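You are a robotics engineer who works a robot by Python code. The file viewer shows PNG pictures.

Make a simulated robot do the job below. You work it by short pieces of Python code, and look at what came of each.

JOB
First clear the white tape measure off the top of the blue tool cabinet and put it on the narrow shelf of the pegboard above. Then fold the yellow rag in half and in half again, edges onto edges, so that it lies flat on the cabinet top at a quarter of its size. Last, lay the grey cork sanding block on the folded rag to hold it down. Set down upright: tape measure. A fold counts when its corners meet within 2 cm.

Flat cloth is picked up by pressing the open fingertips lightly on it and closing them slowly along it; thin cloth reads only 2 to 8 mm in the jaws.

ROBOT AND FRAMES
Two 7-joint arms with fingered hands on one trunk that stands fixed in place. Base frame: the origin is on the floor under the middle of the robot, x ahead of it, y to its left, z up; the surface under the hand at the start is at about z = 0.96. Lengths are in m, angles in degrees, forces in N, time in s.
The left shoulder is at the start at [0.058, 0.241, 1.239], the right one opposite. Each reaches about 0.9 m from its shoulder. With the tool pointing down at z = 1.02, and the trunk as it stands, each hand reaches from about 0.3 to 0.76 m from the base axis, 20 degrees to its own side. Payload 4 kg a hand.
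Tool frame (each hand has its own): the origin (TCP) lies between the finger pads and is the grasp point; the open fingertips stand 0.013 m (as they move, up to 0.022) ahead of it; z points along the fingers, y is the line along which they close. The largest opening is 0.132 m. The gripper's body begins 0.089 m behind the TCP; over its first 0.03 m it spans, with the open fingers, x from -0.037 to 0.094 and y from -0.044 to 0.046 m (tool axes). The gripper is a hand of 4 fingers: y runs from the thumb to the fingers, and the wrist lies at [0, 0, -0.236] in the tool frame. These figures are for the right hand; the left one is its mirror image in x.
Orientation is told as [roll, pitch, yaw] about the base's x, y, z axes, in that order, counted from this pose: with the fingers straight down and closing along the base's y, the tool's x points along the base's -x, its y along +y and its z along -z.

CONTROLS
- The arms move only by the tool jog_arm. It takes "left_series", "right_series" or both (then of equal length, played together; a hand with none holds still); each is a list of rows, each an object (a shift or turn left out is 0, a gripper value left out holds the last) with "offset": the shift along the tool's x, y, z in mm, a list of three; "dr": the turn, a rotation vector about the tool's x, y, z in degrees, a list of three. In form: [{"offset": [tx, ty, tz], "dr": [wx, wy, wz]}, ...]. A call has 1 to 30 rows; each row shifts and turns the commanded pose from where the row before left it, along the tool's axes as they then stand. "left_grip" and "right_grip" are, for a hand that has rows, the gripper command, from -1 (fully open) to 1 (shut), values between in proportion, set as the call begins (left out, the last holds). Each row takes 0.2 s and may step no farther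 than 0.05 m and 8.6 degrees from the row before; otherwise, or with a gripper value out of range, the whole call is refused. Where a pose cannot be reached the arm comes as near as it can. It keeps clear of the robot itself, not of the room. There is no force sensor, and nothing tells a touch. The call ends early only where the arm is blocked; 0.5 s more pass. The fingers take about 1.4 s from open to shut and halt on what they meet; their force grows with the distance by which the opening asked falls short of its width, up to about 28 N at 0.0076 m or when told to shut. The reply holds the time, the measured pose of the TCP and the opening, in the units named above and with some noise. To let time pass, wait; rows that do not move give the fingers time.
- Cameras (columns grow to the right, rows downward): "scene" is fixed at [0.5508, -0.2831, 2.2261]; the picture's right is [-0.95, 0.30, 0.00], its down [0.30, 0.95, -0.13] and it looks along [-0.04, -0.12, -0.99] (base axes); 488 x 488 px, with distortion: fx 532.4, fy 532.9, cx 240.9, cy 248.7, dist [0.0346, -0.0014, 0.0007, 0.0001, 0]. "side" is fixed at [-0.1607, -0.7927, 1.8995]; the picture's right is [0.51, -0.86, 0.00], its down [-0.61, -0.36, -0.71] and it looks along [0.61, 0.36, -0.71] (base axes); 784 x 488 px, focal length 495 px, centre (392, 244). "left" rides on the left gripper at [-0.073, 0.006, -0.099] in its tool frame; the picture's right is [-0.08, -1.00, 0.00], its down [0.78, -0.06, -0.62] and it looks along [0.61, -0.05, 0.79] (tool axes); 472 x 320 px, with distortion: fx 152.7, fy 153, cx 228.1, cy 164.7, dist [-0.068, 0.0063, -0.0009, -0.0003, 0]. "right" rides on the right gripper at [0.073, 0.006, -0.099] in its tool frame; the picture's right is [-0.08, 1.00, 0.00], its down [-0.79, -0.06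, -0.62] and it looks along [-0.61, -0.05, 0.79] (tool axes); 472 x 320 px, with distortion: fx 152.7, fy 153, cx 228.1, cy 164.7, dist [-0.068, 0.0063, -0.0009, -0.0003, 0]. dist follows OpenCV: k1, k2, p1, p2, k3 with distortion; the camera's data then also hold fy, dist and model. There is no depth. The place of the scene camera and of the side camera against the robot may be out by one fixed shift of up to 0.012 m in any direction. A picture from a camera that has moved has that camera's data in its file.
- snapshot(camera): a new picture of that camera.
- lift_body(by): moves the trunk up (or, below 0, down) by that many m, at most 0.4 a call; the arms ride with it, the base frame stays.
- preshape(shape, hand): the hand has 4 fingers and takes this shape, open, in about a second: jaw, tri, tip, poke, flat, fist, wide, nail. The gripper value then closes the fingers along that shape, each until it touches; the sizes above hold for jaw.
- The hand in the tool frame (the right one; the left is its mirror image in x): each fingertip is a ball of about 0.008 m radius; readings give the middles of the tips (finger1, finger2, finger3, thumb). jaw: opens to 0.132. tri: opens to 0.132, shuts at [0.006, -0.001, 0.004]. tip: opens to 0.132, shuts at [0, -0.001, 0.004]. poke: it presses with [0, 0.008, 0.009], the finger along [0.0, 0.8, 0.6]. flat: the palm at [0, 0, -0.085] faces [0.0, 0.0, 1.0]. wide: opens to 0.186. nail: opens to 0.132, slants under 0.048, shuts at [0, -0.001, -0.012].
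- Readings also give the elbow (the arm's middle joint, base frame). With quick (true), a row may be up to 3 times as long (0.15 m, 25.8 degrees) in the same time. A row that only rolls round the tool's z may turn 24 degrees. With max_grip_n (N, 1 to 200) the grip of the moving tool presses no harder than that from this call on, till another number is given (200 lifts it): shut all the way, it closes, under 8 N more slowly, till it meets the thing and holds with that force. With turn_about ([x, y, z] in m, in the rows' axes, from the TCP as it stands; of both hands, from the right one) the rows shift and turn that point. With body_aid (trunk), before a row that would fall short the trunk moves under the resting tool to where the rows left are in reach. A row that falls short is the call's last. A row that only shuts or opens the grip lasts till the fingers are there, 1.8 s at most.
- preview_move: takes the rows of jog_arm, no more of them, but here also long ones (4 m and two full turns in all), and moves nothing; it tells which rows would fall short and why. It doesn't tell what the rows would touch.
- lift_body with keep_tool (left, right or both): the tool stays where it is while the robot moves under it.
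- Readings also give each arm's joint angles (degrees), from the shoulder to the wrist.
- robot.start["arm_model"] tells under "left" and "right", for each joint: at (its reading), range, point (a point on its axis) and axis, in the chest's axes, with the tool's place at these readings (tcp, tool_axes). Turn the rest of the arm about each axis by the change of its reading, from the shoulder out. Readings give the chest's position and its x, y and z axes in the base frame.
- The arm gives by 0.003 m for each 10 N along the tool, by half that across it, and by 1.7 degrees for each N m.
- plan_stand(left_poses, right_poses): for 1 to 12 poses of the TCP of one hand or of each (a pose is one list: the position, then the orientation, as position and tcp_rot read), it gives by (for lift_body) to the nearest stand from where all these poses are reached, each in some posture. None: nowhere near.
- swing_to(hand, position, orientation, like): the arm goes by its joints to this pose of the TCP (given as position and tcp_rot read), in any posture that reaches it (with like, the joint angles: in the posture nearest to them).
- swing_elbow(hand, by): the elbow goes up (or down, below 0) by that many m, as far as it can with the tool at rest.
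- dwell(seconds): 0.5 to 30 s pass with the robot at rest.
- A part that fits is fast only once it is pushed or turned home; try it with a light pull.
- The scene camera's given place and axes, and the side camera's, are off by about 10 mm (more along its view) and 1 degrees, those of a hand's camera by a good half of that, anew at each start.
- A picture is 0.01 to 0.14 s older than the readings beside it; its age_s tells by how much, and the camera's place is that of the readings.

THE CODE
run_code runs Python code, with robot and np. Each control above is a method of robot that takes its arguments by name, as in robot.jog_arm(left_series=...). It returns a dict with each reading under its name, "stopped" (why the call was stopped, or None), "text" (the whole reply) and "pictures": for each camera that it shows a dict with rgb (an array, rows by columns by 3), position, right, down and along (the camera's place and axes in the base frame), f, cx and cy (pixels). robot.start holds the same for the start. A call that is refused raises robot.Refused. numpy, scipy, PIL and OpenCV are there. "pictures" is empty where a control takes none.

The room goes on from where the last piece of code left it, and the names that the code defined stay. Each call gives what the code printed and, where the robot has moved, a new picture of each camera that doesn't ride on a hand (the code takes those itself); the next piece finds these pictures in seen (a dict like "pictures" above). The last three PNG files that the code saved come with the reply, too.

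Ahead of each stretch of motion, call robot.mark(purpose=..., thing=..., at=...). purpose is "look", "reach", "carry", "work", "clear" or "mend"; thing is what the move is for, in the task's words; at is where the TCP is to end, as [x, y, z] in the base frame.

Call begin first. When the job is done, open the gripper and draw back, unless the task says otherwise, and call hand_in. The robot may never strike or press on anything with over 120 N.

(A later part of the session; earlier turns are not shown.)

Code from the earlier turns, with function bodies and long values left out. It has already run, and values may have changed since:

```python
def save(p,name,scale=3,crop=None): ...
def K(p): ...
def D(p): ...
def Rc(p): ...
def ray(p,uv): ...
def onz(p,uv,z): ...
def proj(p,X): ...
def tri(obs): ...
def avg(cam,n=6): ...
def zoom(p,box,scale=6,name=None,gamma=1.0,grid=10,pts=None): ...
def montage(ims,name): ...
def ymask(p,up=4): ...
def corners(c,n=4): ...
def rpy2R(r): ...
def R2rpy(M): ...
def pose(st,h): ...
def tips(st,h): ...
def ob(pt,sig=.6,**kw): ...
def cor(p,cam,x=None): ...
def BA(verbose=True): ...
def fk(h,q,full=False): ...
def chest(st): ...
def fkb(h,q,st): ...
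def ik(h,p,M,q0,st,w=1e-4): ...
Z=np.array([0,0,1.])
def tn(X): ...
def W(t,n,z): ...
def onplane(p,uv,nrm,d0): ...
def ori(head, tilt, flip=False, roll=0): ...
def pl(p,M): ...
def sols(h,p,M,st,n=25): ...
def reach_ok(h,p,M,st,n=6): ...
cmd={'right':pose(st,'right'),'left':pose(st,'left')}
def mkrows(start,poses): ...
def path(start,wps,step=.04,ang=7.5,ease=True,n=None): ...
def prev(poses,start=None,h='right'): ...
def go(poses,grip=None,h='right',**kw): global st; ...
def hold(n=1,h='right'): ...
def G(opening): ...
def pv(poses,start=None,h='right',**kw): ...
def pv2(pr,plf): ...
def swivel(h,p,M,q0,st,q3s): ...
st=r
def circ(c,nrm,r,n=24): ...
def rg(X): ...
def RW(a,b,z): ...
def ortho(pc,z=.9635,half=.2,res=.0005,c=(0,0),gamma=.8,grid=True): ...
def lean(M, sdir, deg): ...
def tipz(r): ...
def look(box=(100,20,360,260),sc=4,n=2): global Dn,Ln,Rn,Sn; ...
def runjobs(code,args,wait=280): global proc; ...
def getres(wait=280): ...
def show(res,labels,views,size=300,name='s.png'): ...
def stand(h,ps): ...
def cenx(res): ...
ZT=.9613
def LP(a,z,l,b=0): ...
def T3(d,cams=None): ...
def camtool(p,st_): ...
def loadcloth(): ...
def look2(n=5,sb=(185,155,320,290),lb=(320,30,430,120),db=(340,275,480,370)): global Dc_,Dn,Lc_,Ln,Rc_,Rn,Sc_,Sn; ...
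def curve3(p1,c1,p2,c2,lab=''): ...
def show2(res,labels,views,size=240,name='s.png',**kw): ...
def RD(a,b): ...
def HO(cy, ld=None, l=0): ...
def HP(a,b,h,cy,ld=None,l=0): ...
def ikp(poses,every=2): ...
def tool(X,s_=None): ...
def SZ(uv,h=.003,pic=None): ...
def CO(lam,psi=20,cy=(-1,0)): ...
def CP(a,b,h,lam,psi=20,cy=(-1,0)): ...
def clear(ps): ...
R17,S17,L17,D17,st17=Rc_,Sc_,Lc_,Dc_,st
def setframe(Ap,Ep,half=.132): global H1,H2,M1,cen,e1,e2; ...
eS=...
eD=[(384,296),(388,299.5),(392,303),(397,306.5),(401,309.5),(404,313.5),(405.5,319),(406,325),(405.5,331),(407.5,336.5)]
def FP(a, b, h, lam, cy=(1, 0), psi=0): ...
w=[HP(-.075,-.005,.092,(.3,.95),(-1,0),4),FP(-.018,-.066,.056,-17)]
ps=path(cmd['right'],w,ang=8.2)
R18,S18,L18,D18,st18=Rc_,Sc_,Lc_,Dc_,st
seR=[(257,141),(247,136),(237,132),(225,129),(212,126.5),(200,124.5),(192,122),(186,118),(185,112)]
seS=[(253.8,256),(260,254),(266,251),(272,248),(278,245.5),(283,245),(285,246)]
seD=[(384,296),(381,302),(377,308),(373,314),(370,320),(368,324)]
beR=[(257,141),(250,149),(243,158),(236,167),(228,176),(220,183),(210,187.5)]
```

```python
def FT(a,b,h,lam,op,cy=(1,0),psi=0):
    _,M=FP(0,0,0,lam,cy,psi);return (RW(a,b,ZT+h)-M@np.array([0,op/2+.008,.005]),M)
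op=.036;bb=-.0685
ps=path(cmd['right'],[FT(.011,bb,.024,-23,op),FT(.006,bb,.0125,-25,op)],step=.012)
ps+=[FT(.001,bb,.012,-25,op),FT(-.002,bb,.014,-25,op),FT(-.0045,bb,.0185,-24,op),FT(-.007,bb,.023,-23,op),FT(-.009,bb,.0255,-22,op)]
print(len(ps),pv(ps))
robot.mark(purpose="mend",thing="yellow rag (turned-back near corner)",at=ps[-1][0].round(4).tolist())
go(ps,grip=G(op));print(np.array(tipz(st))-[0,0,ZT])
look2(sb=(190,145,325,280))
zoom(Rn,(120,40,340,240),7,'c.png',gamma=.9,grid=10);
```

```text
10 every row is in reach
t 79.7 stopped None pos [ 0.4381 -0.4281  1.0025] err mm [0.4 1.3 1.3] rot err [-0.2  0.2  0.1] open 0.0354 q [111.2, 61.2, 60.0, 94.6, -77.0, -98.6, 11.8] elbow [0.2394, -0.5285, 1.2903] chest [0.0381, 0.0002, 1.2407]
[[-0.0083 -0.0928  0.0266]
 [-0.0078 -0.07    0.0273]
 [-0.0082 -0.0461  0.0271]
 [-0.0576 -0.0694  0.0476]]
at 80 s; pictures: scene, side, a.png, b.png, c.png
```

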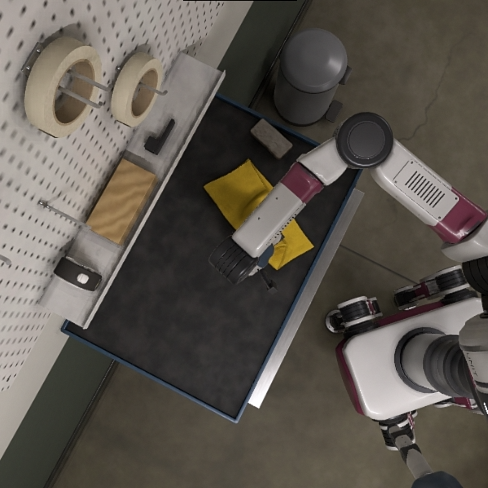

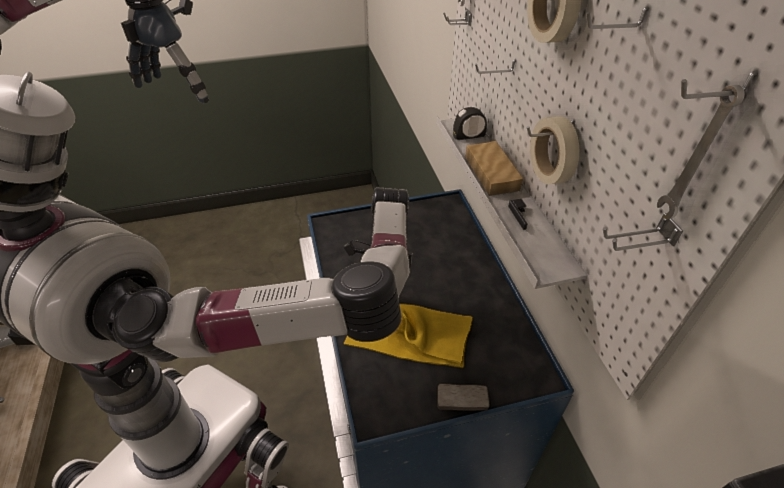

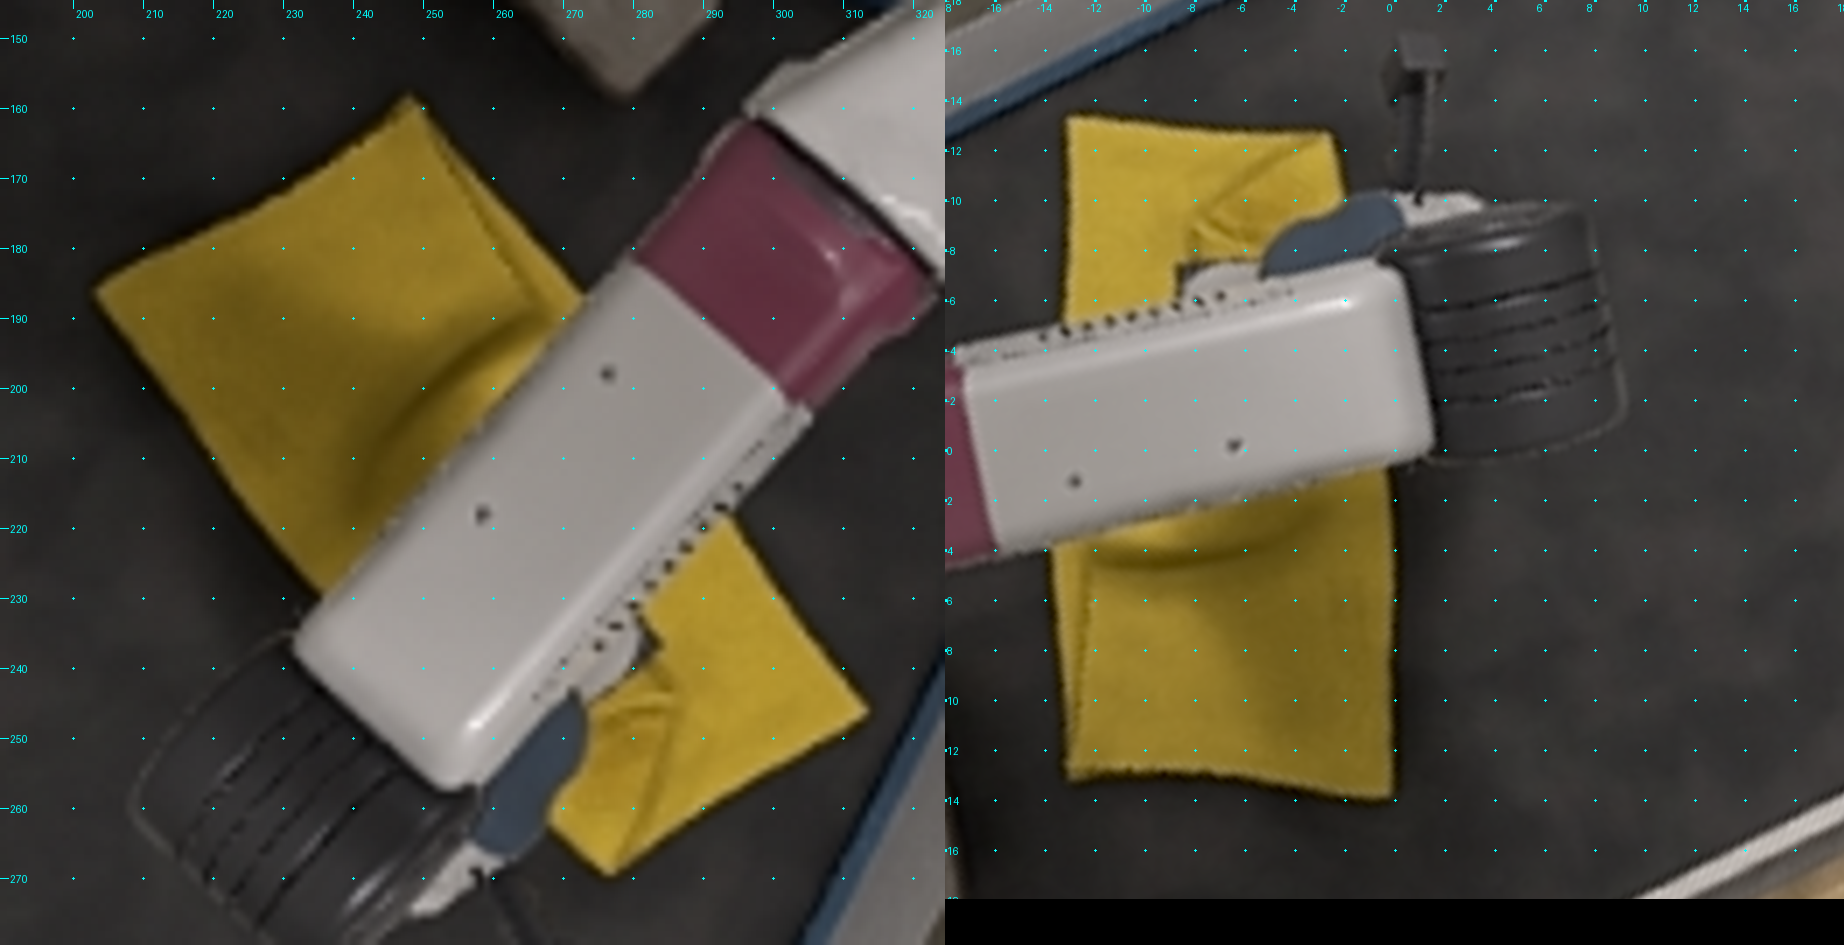

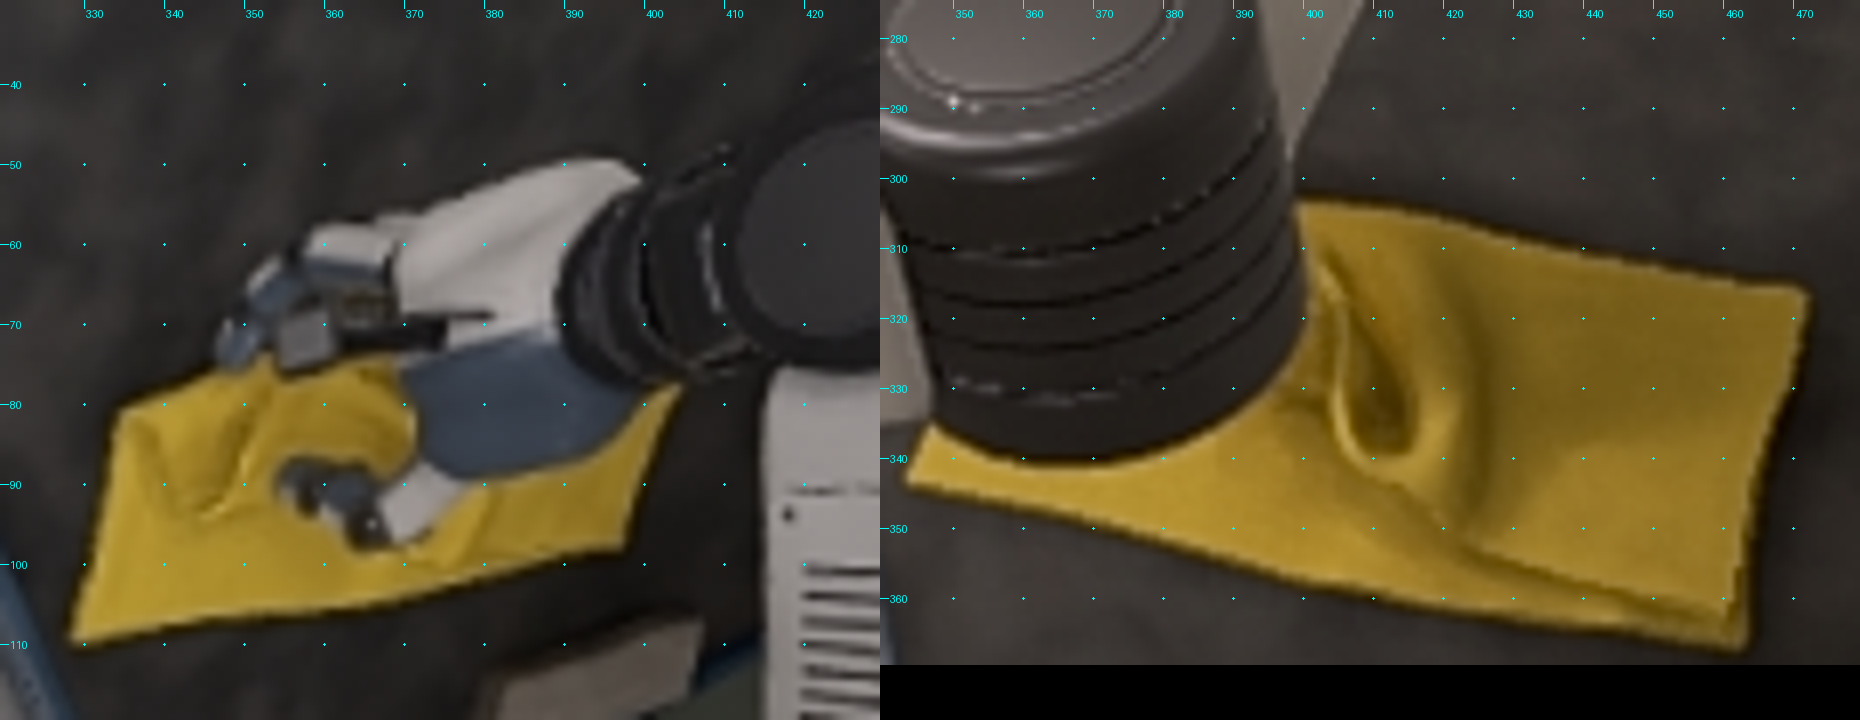

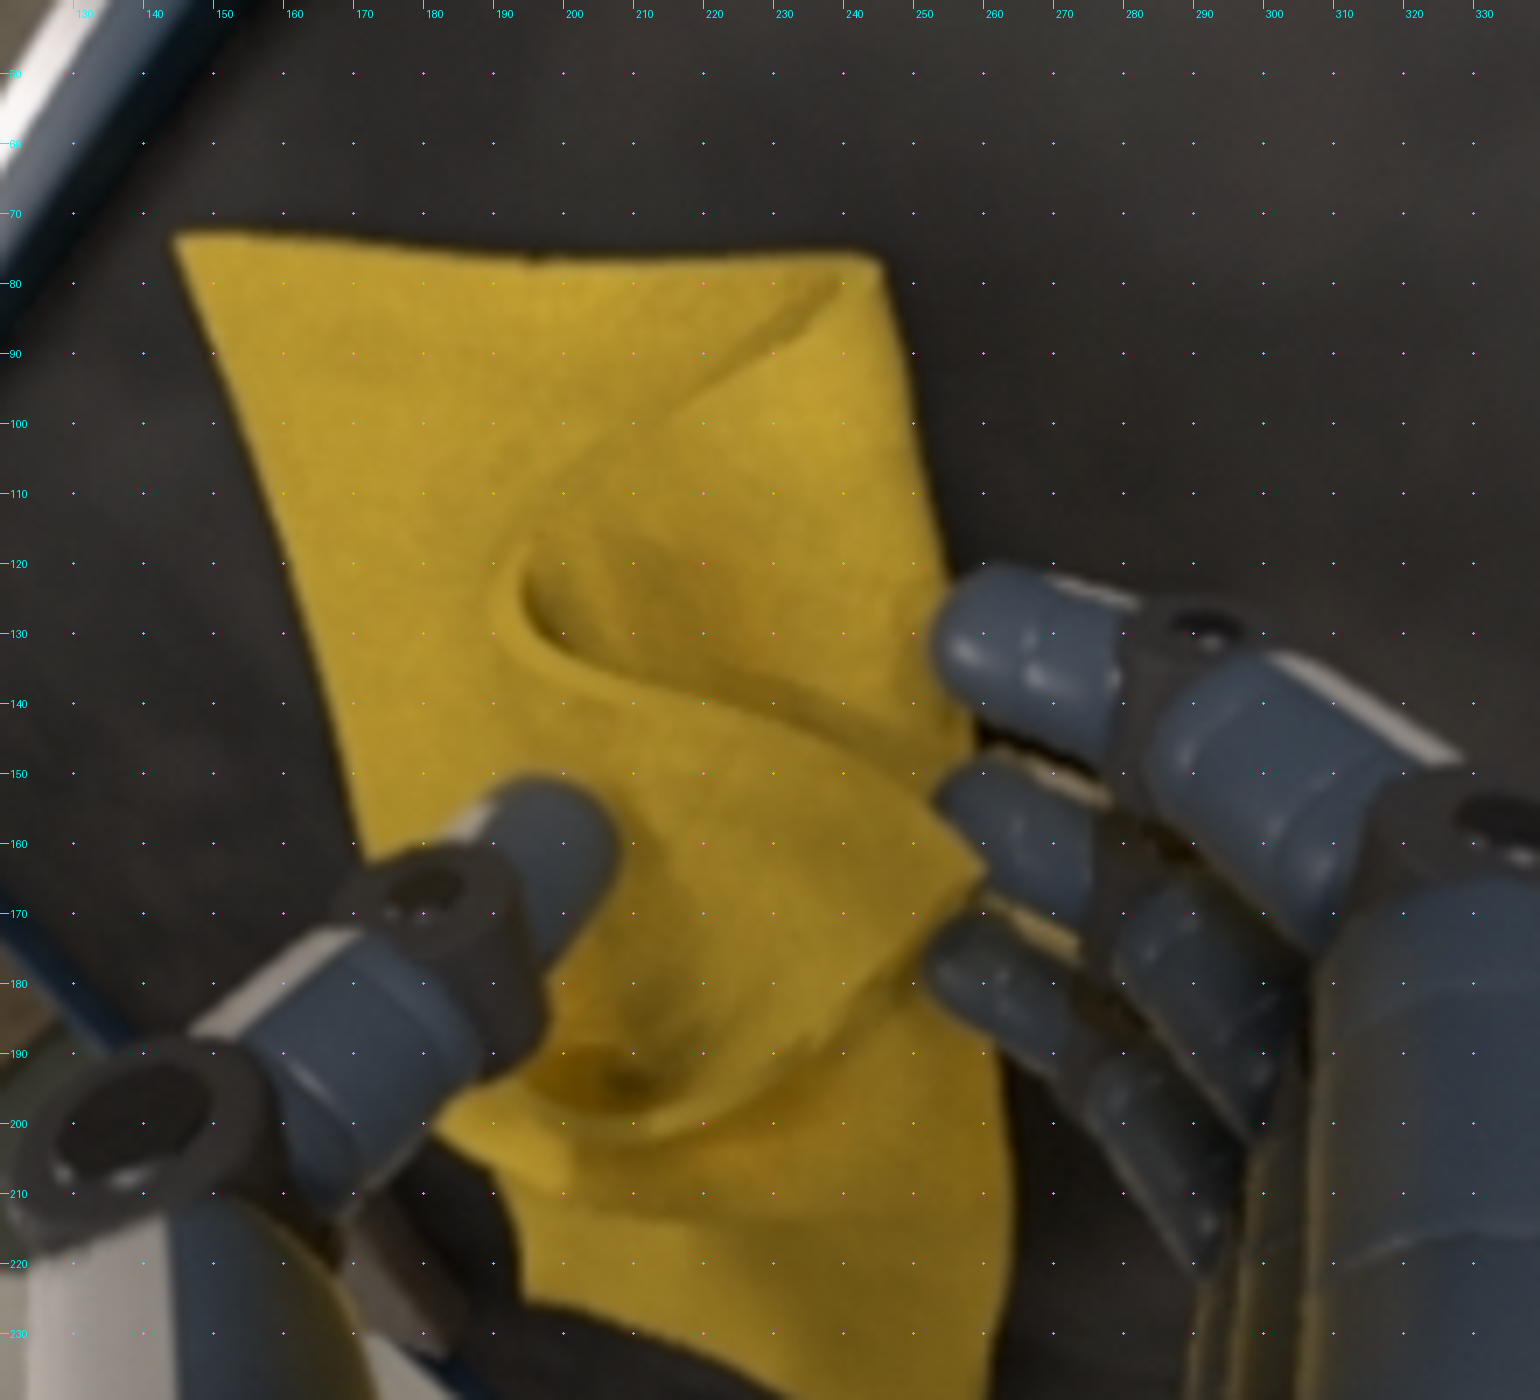

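```python
R19,S19,L19,D19,st19=Rc_,Sc_,Lc_,Dc_,st
ft=np.array(st['right_fingertips']);print(ft);print(proj(R19,tips(st,'right')))
for h in np.arange(.024,.05,.003):
    X=onz(R19,(260,163.5),ZT+h);t_=tool(X);d=t_-ft[1];ax=np.array([0,.42,-.907]);s_=d@ax
    print(round(h,3),(rg(X)-[0,0,ZT]).round(4),d.round(4),'along',round(s_,4),'radial',round(np.linalg.norm(d-max(s_,0)*ax),4))
seR=[(260,163.5),(253,156),(244,149),(234,143.5),(222,140),(210,137),(200,133.5),(193,128)]
seL=[(354,75),(352.5,79),(351,83),(349.5,87),(348.5,91),(346.5,94)]
curve3(R19,seR,L19,seL,'side edge R/L')
montage([zoom(R19,(225,130,295,200),13,gamma=.8),zoom(L19,(335,55,385,105),18,gamma=.9)],'a.png');
```

```text
[[ 0.0232  0.0261  0.0051]
 [ 0.0004  0.0263  0.0043]
 [-0.0235  0.026   0.0047]
 [-0.0002 -0.0275  0.0043]]
[[265.32670009 129.99769491]
 [263.70766024 156.08861782]
 [261.43328224 177.26030327]
 [198.95006644 160.64000348]]
0.024 [-0.011  -0.0592  0.024 ] [-0.0108 -0.0017  0.0043] along -0.0046 radial 0.0118
0.027 [-0.0104 -0.0615  0.027 ] [-0.0085 -0.0024  0.0013] along -0.0022 radial 0.0089
0.03 [-0.0099 -0.0639  0.03  ] [-0.0061 -0.003  -0.0017] along 0.0003 radial 0.007
0.033 [-0.0093 -0.0662  0.033 ] [-0.0038 -0.0036 -0.0047] along 0.0027 radial 0.0065
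0.036 [-0.0088 -0.0686  0.036 ] [-0.0015 -0.0043 -0.0077] along 0.0052 radial 0.0072
0.039 [-0.0083 -0.0709  0.039 ] [ 0.0009 -0.0049 -0.0107] along 0.0076 radial 0.009
0.042 [-0.0077 -0.0733  0.042 ] [ 0.0032 -0.0055 -0.0136] along 0.0101 radial 0.0112
0.045 [-0.0072 -0.0756  0.045 ] [ 0.0056 -0.0062 -0.0166] along 0.0125 radial 0.0138
0.048 [-0.0066 -0.078   0.048 ] [ 0.0079 -0.0068 -0.0196] along 0.0149 radial 0.0164
side edge R/L
[[-0.0045 -0.0873  0.06    4.1941]
 [-0.0242 -0.0459 -0.004   2.2757]
 [-0.0345 -0.0532 -0.004   0.9289]
 [-0.0459 -0.0584 -0.004   0.2779]
 [-0.06   -0.0607 -0.004   0.4377]
 [-0.0749 -0.0625 -0.004   0.3011]
 [-0.0659 -0.0831  0.0268  0.5487]
 [-0.0585 -0.0973  0.0446  0.0552]]
at 80 s; pictures: a.png
```

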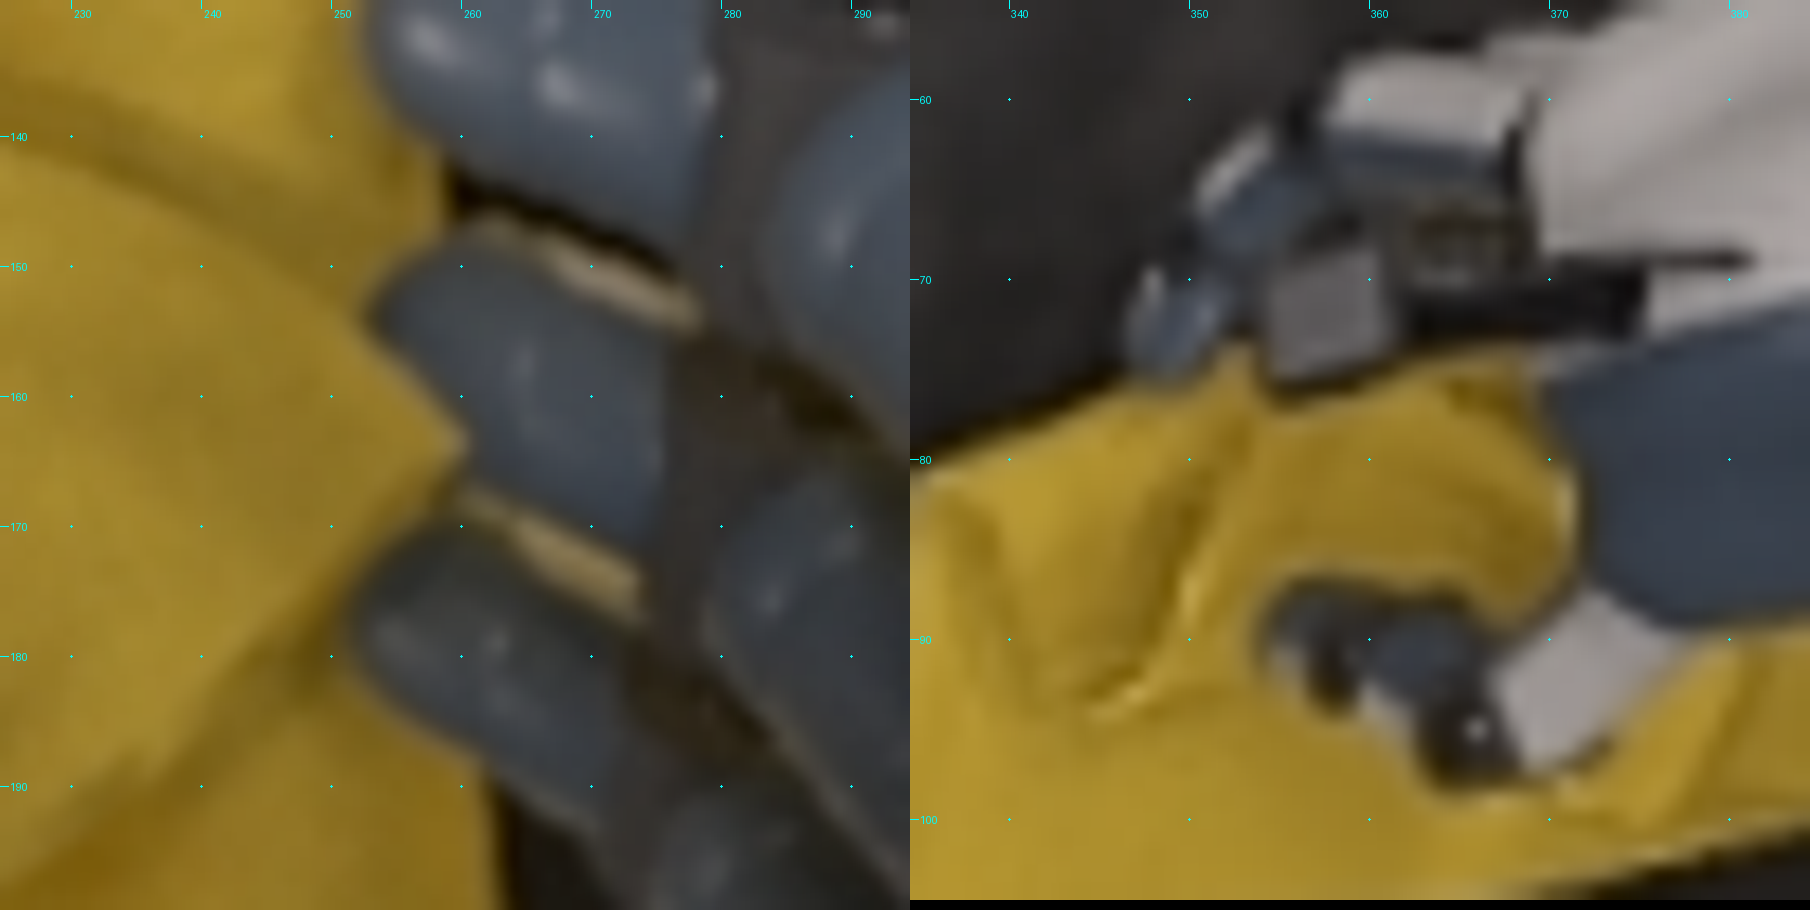

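```python
cy=(.985,-.17);op=.022
ps=path(cmd['right'],[FT(-.0125,-.0685,.0275,-3,op,cy)],step=.006,ang=6)
robot.mark(purpose="mend",thing="yellow rag (turned-back near corner)",at=ps[-1][0].round(4).tolist())
for p,M in ps: print((rg(np.array([p+M@np.array([0,op/2+.008,.005]),p+M@np.array([0,-op/2-.009,.005])]))-[0,0,ZT]).round(4).tolist())
go(ps,grip=G(op),max_grip_n=7);print(np.array(tipz(st))-[0,0,ZT])
look2(sb=(190,145,325,280))
zoom(Rn,(150,80,320,230),9,'c.png',gamma=.9,grid=10);
```

```text
[[-0.0151, -0.0685, 0.028], [-0.0517, -0.0678, 0.0414]]
[[-0.0144, -0.0685, 0.0278], [-0.0517, -0.0665, 0.0388]]
[[-0.0136, -0.0685, 0.0277], [-0.0516, -0.065, 0.0358]]
[[-0.013, -0.0685, 0.0276], [-0.0513, -0.0635, 0.0328]]
[[-0.0126, -0.0685, 0.0275], [-0.051, -0.0624, 0.0306]]
[[-0.0125, -0.0685, 0.0275], [-0.0509, -0.0619, 0.0295]]
t 81.4 stopped None pos [ 0.4384 -0.4314  0.9943] err mm [-0.6  0.9 -0.5] rot err [-0.2 -0.1  0.1] open 0.0182 q [115.0, 75.2, 61.2, 108.9, -86.3, -85.4, 4.2] elbow [0.1656, -0.5676, 1.2715] chest [0.0381, 0.0001, 1.2407]
[[-0.0196 -0.0925  0.0267]
 [-0.0144 -0.0692  0.0268]
 [-0.0094 -0.0465  0.0274]
 [-0.0453 -0.0641  0.0312]]
at 81 s; pictures: scene, side, a.png, b.png, c.png
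```

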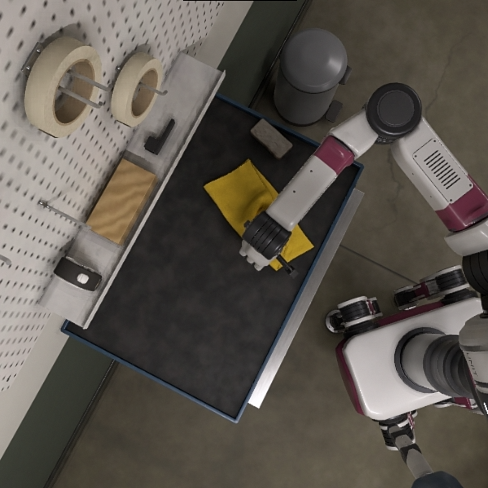

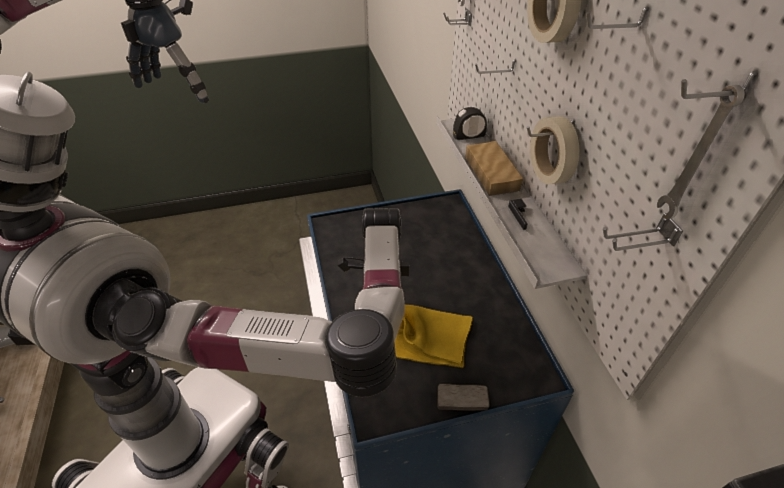

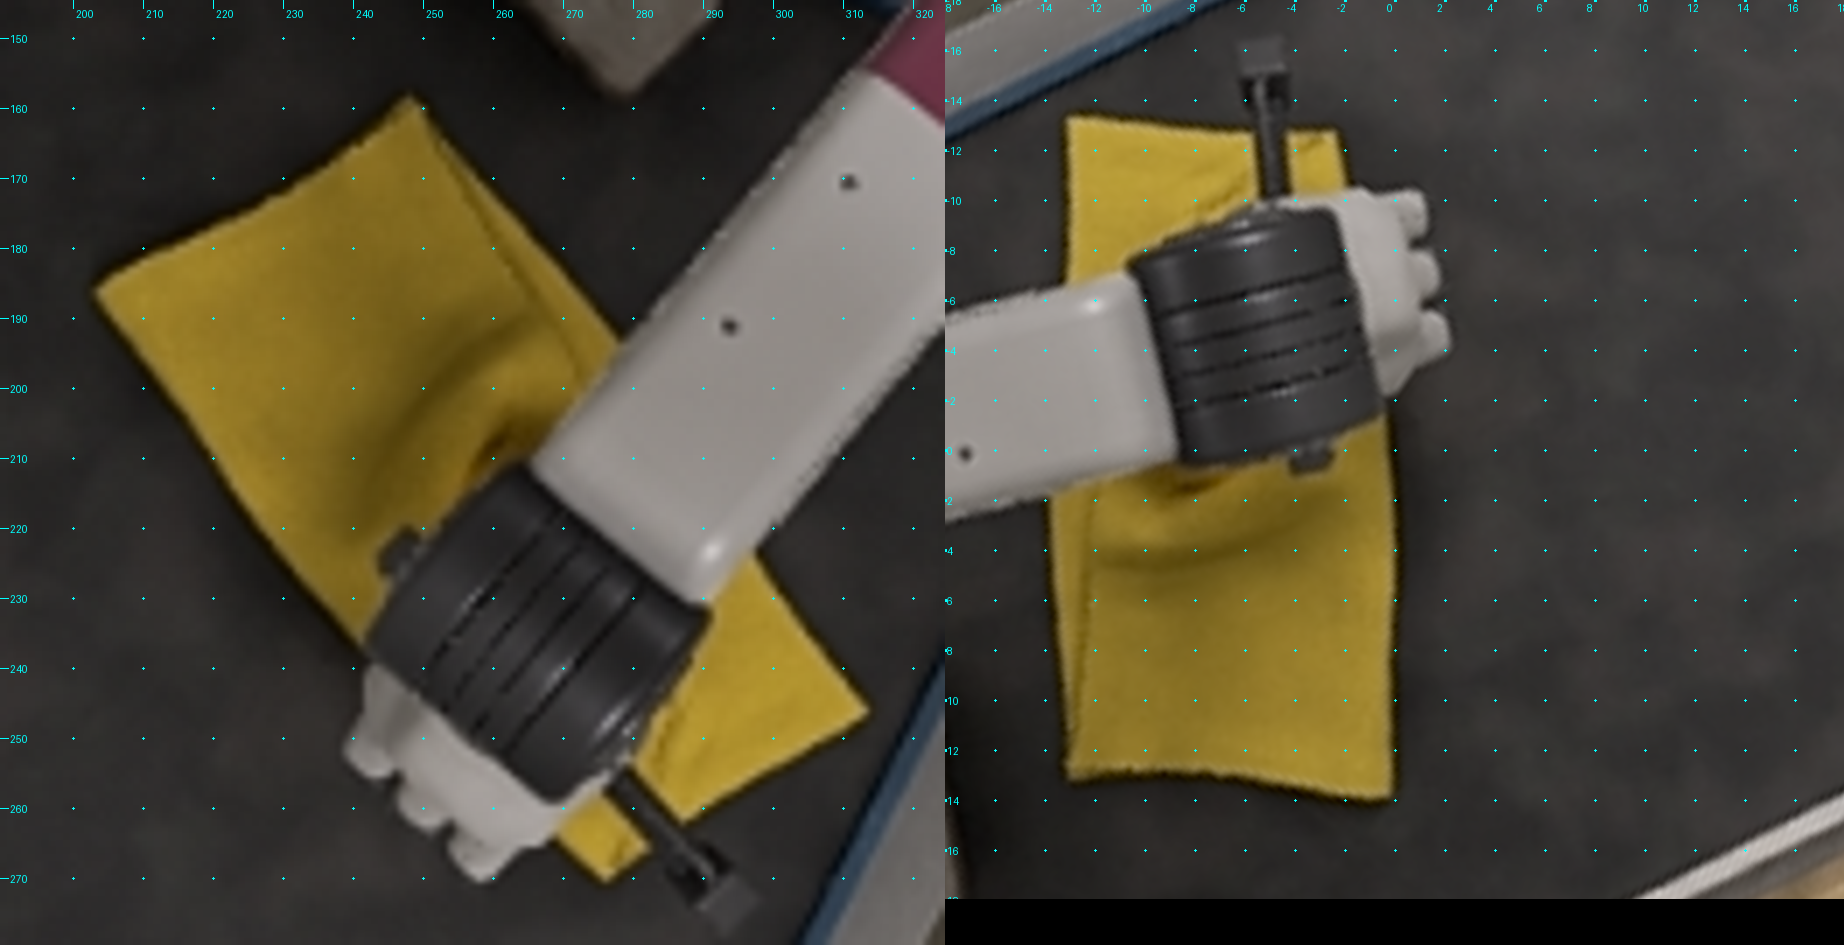

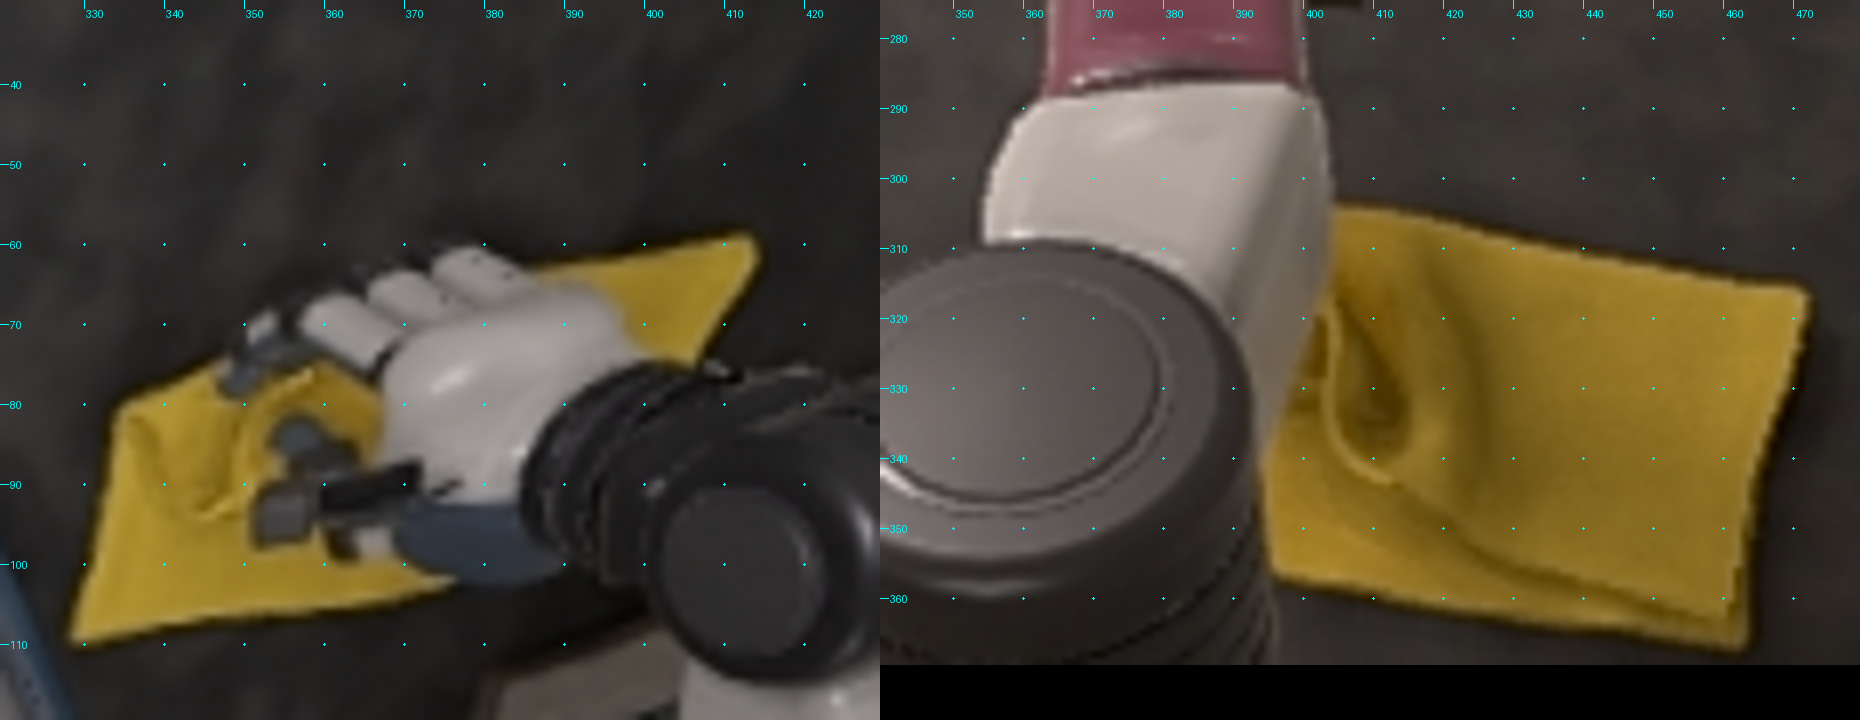

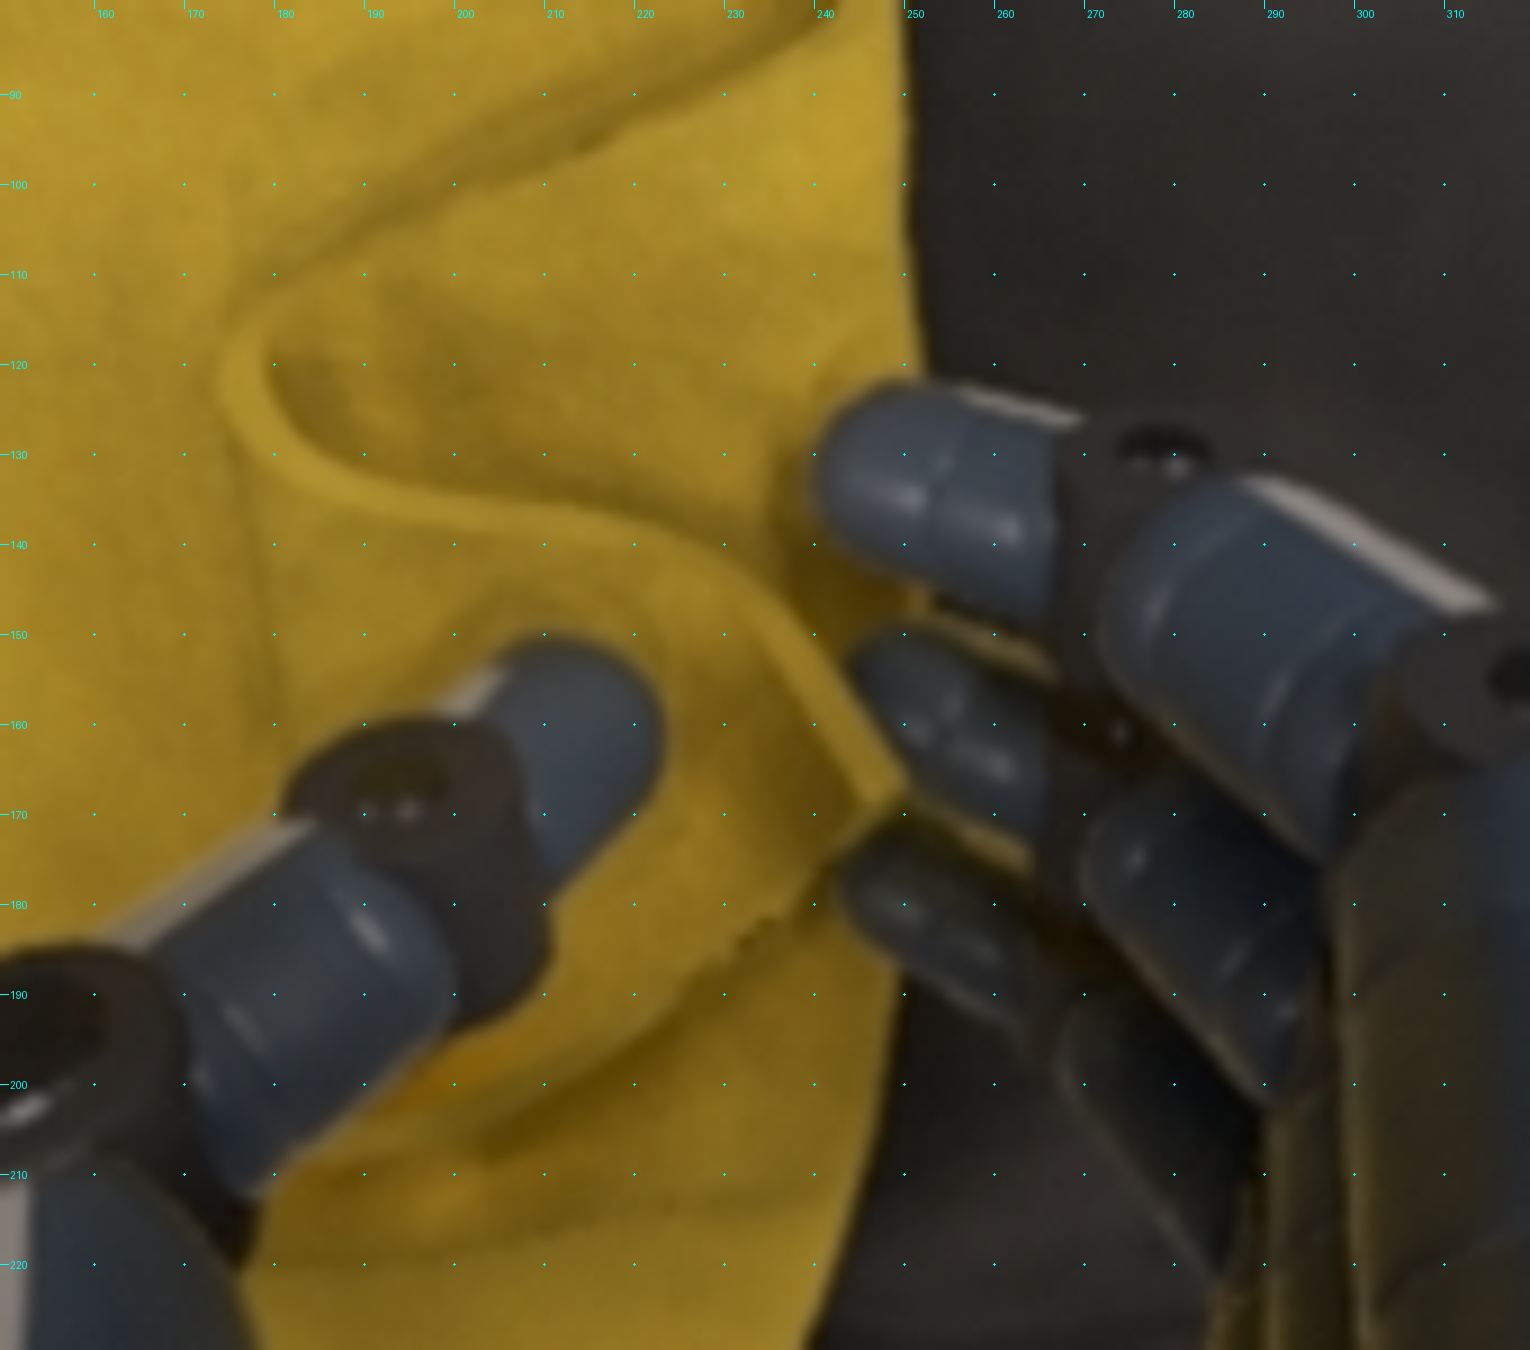

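```python
p,M=cmd['right'];p1=(p+RD(0,1)*.0015-Z*.0012,FP(0,0,0,0,cy)[1])
robot.mark(purpose="mend",thing="yellow rag (turned-back near corner)",at=p1[0].round(4).tolist())
go([p1,p1,p1],grip=G(.0005),max_grip_n=7);print(np.array(tipz(st))-[0,0,ZT],st['right_fingertips'])
look2(sb=(190,145,325,280))
zoom(Rn,(150,80,320,230),9,'c.png',gamma=.9,grid=10);
```

```text
t 82.5 stopped None pos [ 0.439  -0.4341  0.9945] err mm [-0.5 -0.3  0.9] rot err [-0.   0.2  0.1] open 0.0106 q [115.3, 77.5, 61.4, 110.3, -87.3, -83.3, 3.6] elbow [0.1525, -0.5717, 1.2675] chest [0.0381, 0.0001, 1.2407]
[[-0.0243 -0.0878  0.0288]
 [-0.0199 -0.0661  0.0295]
 [-0.0146 -0.0432  0.0302]
 [-0.0404 -0.062   0.0324]] [[0.0226, 0.0112, 0.0044], [0.0004, 0.0118, 0.0037], [-0.023, 0.0131, 0.0029], [-0.0001, -0.0091, 0.0008]]
at 82 s; pictures: scene, side, a.png, b.png, c.png
```

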